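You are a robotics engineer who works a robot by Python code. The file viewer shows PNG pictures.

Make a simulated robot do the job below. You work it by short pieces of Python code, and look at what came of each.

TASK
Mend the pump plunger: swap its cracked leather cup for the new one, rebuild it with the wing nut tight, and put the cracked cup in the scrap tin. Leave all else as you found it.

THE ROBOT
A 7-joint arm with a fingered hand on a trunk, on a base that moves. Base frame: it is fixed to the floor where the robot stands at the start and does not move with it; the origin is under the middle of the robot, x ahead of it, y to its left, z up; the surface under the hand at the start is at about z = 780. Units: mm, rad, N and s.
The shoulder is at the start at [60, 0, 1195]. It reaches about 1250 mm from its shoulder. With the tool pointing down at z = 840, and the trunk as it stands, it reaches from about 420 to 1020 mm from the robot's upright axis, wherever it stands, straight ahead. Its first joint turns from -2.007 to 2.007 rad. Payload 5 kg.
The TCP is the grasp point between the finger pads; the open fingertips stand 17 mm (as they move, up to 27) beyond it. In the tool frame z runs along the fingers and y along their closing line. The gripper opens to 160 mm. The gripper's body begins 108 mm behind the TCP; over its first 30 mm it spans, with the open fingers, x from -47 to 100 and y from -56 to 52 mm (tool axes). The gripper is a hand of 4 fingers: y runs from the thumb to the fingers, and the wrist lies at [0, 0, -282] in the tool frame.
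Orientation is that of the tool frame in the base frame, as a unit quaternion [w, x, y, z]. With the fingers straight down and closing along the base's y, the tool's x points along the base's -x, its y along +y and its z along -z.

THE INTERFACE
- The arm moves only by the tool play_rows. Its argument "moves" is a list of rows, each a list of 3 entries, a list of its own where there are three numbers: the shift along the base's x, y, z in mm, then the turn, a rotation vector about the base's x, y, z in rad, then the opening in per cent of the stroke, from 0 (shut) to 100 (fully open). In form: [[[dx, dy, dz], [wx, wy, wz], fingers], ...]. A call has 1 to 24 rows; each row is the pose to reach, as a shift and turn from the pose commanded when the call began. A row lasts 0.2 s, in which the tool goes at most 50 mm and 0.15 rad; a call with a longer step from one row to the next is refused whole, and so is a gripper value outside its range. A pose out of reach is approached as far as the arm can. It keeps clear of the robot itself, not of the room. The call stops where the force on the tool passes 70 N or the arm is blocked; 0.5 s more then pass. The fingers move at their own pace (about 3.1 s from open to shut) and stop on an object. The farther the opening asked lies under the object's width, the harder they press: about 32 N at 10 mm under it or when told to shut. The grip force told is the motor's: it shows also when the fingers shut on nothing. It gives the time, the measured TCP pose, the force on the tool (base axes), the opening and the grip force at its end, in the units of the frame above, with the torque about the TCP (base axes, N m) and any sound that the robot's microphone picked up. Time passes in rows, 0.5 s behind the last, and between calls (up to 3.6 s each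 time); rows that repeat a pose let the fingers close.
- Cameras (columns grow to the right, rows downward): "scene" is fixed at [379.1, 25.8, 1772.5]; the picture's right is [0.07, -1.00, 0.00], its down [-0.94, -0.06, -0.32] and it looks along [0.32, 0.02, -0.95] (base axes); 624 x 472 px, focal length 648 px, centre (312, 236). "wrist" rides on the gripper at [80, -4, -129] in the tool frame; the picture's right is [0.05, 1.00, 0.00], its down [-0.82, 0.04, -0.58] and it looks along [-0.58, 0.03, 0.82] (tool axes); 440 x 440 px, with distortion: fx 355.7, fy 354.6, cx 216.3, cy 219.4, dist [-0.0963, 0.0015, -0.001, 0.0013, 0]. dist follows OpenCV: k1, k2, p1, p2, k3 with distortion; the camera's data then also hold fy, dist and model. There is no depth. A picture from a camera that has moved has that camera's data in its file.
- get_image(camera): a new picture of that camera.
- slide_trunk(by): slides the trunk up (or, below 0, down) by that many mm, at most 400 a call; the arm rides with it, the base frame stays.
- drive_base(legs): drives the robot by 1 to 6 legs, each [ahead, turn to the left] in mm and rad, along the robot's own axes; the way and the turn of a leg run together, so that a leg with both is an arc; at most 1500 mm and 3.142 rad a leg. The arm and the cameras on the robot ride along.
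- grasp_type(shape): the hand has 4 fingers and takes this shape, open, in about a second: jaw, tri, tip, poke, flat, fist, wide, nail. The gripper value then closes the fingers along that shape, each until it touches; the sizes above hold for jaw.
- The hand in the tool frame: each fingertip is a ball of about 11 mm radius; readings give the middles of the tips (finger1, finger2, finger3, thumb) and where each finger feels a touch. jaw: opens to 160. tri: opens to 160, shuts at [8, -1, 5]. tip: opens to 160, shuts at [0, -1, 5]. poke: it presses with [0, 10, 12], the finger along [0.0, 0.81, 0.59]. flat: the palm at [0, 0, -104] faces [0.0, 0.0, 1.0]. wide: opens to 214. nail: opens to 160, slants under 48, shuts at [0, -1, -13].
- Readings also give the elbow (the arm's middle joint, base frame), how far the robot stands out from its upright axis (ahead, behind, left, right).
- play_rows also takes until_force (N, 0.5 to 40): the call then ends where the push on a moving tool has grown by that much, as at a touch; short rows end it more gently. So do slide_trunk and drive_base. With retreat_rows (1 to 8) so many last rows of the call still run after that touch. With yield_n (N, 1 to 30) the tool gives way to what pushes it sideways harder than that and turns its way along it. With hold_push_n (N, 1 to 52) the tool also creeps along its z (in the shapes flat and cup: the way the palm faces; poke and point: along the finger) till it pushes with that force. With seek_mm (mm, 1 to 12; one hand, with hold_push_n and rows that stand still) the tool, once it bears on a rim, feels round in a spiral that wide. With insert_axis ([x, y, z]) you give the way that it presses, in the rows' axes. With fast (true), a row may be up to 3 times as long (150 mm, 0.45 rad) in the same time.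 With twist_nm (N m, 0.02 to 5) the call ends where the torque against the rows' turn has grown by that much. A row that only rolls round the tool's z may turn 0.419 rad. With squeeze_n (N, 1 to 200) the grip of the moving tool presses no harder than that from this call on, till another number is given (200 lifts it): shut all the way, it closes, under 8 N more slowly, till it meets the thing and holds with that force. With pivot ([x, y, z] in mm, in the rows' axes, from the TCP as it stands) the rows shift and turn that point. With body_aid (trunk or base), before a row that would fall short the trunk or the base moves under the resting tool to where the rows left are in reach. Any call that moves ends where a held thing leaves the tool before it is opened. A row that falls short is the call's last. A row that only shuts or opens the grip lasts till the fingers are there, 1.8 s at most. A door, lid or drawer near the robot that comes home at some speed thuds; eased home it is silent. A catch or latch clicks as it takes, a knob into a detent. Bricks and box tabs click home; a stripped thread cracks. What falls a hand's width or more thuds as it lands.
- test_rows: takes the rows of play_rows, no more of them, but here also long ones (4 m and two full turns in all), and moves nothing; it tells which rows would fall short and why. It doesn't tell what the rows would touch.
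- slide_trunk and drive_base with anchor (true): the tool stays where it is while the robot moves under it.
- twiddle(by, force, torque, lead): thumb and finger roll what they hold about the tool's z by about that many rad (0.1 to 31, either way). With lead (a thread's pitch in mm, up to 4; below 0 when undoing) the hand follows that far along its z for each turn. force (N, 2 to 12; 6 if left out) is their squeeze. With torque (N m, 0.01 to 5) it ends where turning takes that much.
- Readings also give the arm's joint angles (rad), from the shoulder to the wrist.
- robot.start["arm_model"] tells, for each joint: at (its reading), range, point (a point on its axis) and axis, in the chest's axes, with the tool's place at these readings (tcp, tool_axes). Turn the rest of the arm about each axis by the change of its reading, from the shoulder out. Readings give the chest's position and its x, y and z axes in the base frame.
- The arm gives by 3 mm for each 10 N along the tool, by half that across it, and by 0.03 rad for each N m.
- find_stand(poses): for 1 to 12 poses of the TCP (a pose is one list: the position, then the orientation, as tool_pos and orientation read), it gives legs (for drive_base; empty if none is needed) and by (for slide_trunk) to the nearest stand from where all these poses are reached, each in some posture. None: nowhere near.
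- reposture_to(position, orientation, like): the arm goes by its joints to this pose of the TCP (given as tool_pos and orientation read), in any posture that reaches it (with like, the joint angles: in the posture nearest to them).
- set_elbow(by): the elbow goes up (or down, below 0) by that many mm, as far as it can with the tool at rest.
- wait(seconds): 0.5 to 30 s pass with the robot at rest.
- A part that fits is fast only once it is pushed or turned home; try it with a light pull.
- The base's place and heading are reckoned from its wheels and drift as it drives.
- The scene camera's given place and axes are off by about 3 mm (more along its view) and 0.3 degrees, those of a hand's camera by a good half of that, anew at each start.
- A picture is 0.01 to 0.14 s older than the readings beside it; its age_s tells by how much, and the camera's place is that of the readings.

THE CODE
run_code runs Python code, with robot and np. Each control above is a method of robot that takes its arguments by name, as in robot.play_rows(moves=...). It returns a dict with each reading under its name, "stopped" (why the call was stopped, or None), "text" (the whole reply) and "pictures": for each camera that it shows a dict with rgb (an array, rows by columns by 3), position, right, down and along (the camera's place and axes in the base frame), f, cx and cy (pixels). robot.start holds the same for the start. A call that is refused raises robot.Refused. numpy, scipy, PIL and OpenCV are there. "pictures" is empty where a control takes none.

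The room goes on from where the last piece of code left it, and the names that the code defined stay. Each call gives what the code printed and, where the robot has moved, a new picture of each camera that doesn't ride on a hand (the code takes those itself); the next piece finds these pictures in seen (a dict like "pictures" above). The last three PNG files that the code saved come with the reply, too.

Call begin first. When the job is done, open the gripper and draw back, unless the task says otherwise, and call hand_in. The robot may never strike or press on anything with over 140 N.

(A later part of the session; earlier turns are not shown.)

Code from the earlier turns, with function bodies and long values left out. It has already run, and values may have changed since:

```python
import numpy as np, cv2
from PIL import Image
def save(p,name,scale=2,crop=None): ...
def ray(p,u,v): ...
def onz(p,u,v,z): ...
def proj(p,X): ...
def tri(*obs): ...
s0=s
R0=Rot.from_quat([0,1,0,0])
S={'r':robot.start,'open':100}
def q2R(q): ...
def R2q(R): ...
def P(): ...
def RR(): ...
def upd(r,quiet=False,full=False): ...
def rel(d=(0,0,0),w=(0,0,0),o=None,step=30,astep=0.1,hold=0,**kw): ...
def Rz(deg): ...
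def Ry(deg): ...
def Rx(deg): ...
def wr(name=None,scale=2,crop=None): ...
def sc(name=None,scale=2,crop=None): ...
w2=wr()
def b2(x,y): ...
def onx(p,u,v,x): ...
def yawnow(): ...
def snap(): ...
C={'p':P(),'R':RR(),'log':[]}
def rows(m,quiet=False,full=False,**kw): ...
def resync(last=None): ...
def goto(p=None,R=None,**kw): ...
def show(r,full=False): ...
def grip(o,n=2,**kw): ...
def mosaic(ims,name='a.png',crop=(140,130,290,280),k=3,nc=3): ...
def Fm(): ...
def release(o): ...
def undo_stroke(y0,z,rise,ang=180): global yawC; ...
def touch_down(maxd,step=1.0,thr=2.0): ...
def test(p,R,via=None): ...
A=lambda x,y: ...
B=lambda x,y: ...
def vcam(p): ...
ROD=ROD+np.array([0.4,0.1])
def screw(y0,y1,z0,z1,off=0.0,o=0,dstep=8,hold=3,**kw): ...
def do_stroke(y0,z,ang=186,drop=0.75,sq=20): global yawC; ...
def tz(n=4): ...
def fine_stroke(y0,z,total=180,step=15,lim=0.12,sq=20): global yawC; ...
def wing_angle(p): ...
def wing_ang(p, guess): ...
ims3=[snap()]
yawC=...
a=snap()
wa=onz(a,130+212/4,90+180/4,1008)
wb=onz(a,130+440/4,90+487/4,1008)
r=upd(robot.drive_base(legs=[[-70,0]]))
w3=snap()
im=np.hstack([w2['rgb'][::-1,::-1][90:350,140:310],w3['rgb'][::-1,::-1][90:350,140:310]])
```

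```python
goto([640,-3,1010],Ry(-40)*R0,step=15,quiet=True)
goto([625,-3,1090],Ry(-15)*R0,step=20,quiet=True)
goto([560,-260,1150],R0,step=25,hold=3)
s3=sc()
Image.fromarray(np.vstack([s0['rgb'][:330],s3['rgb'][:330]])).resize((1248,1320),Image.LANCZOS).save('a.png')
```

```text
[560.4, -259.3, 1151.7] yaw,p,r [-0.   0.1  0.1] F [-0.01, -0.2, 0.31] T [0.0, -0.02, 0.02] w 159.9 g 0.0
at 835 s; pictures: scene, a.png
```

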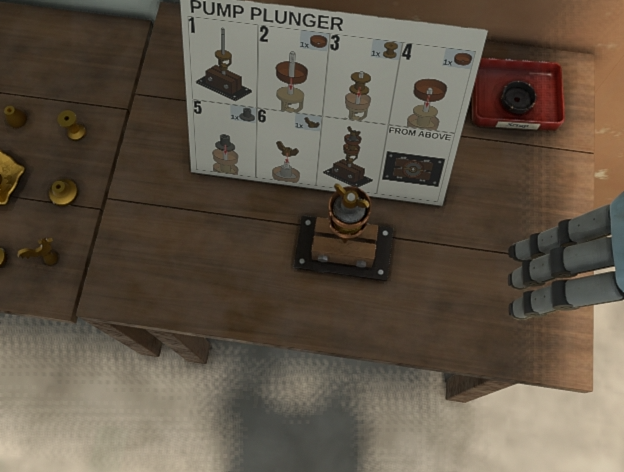

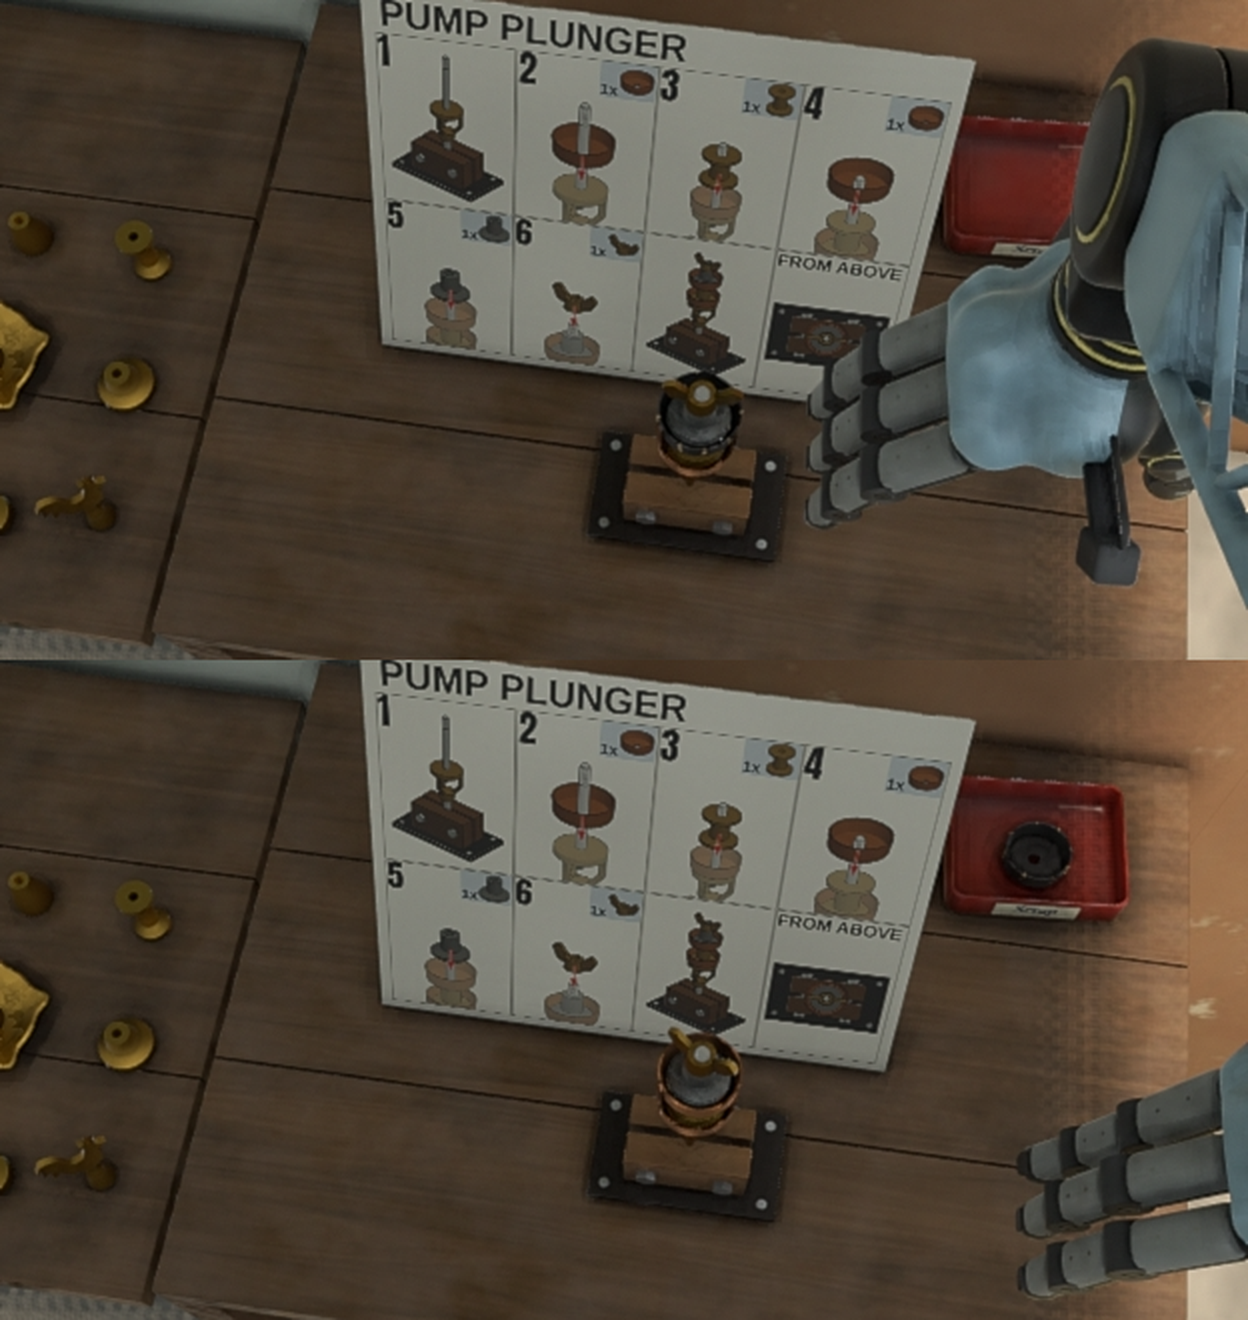

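Request:
hand_in()

```text
Handed in.
```

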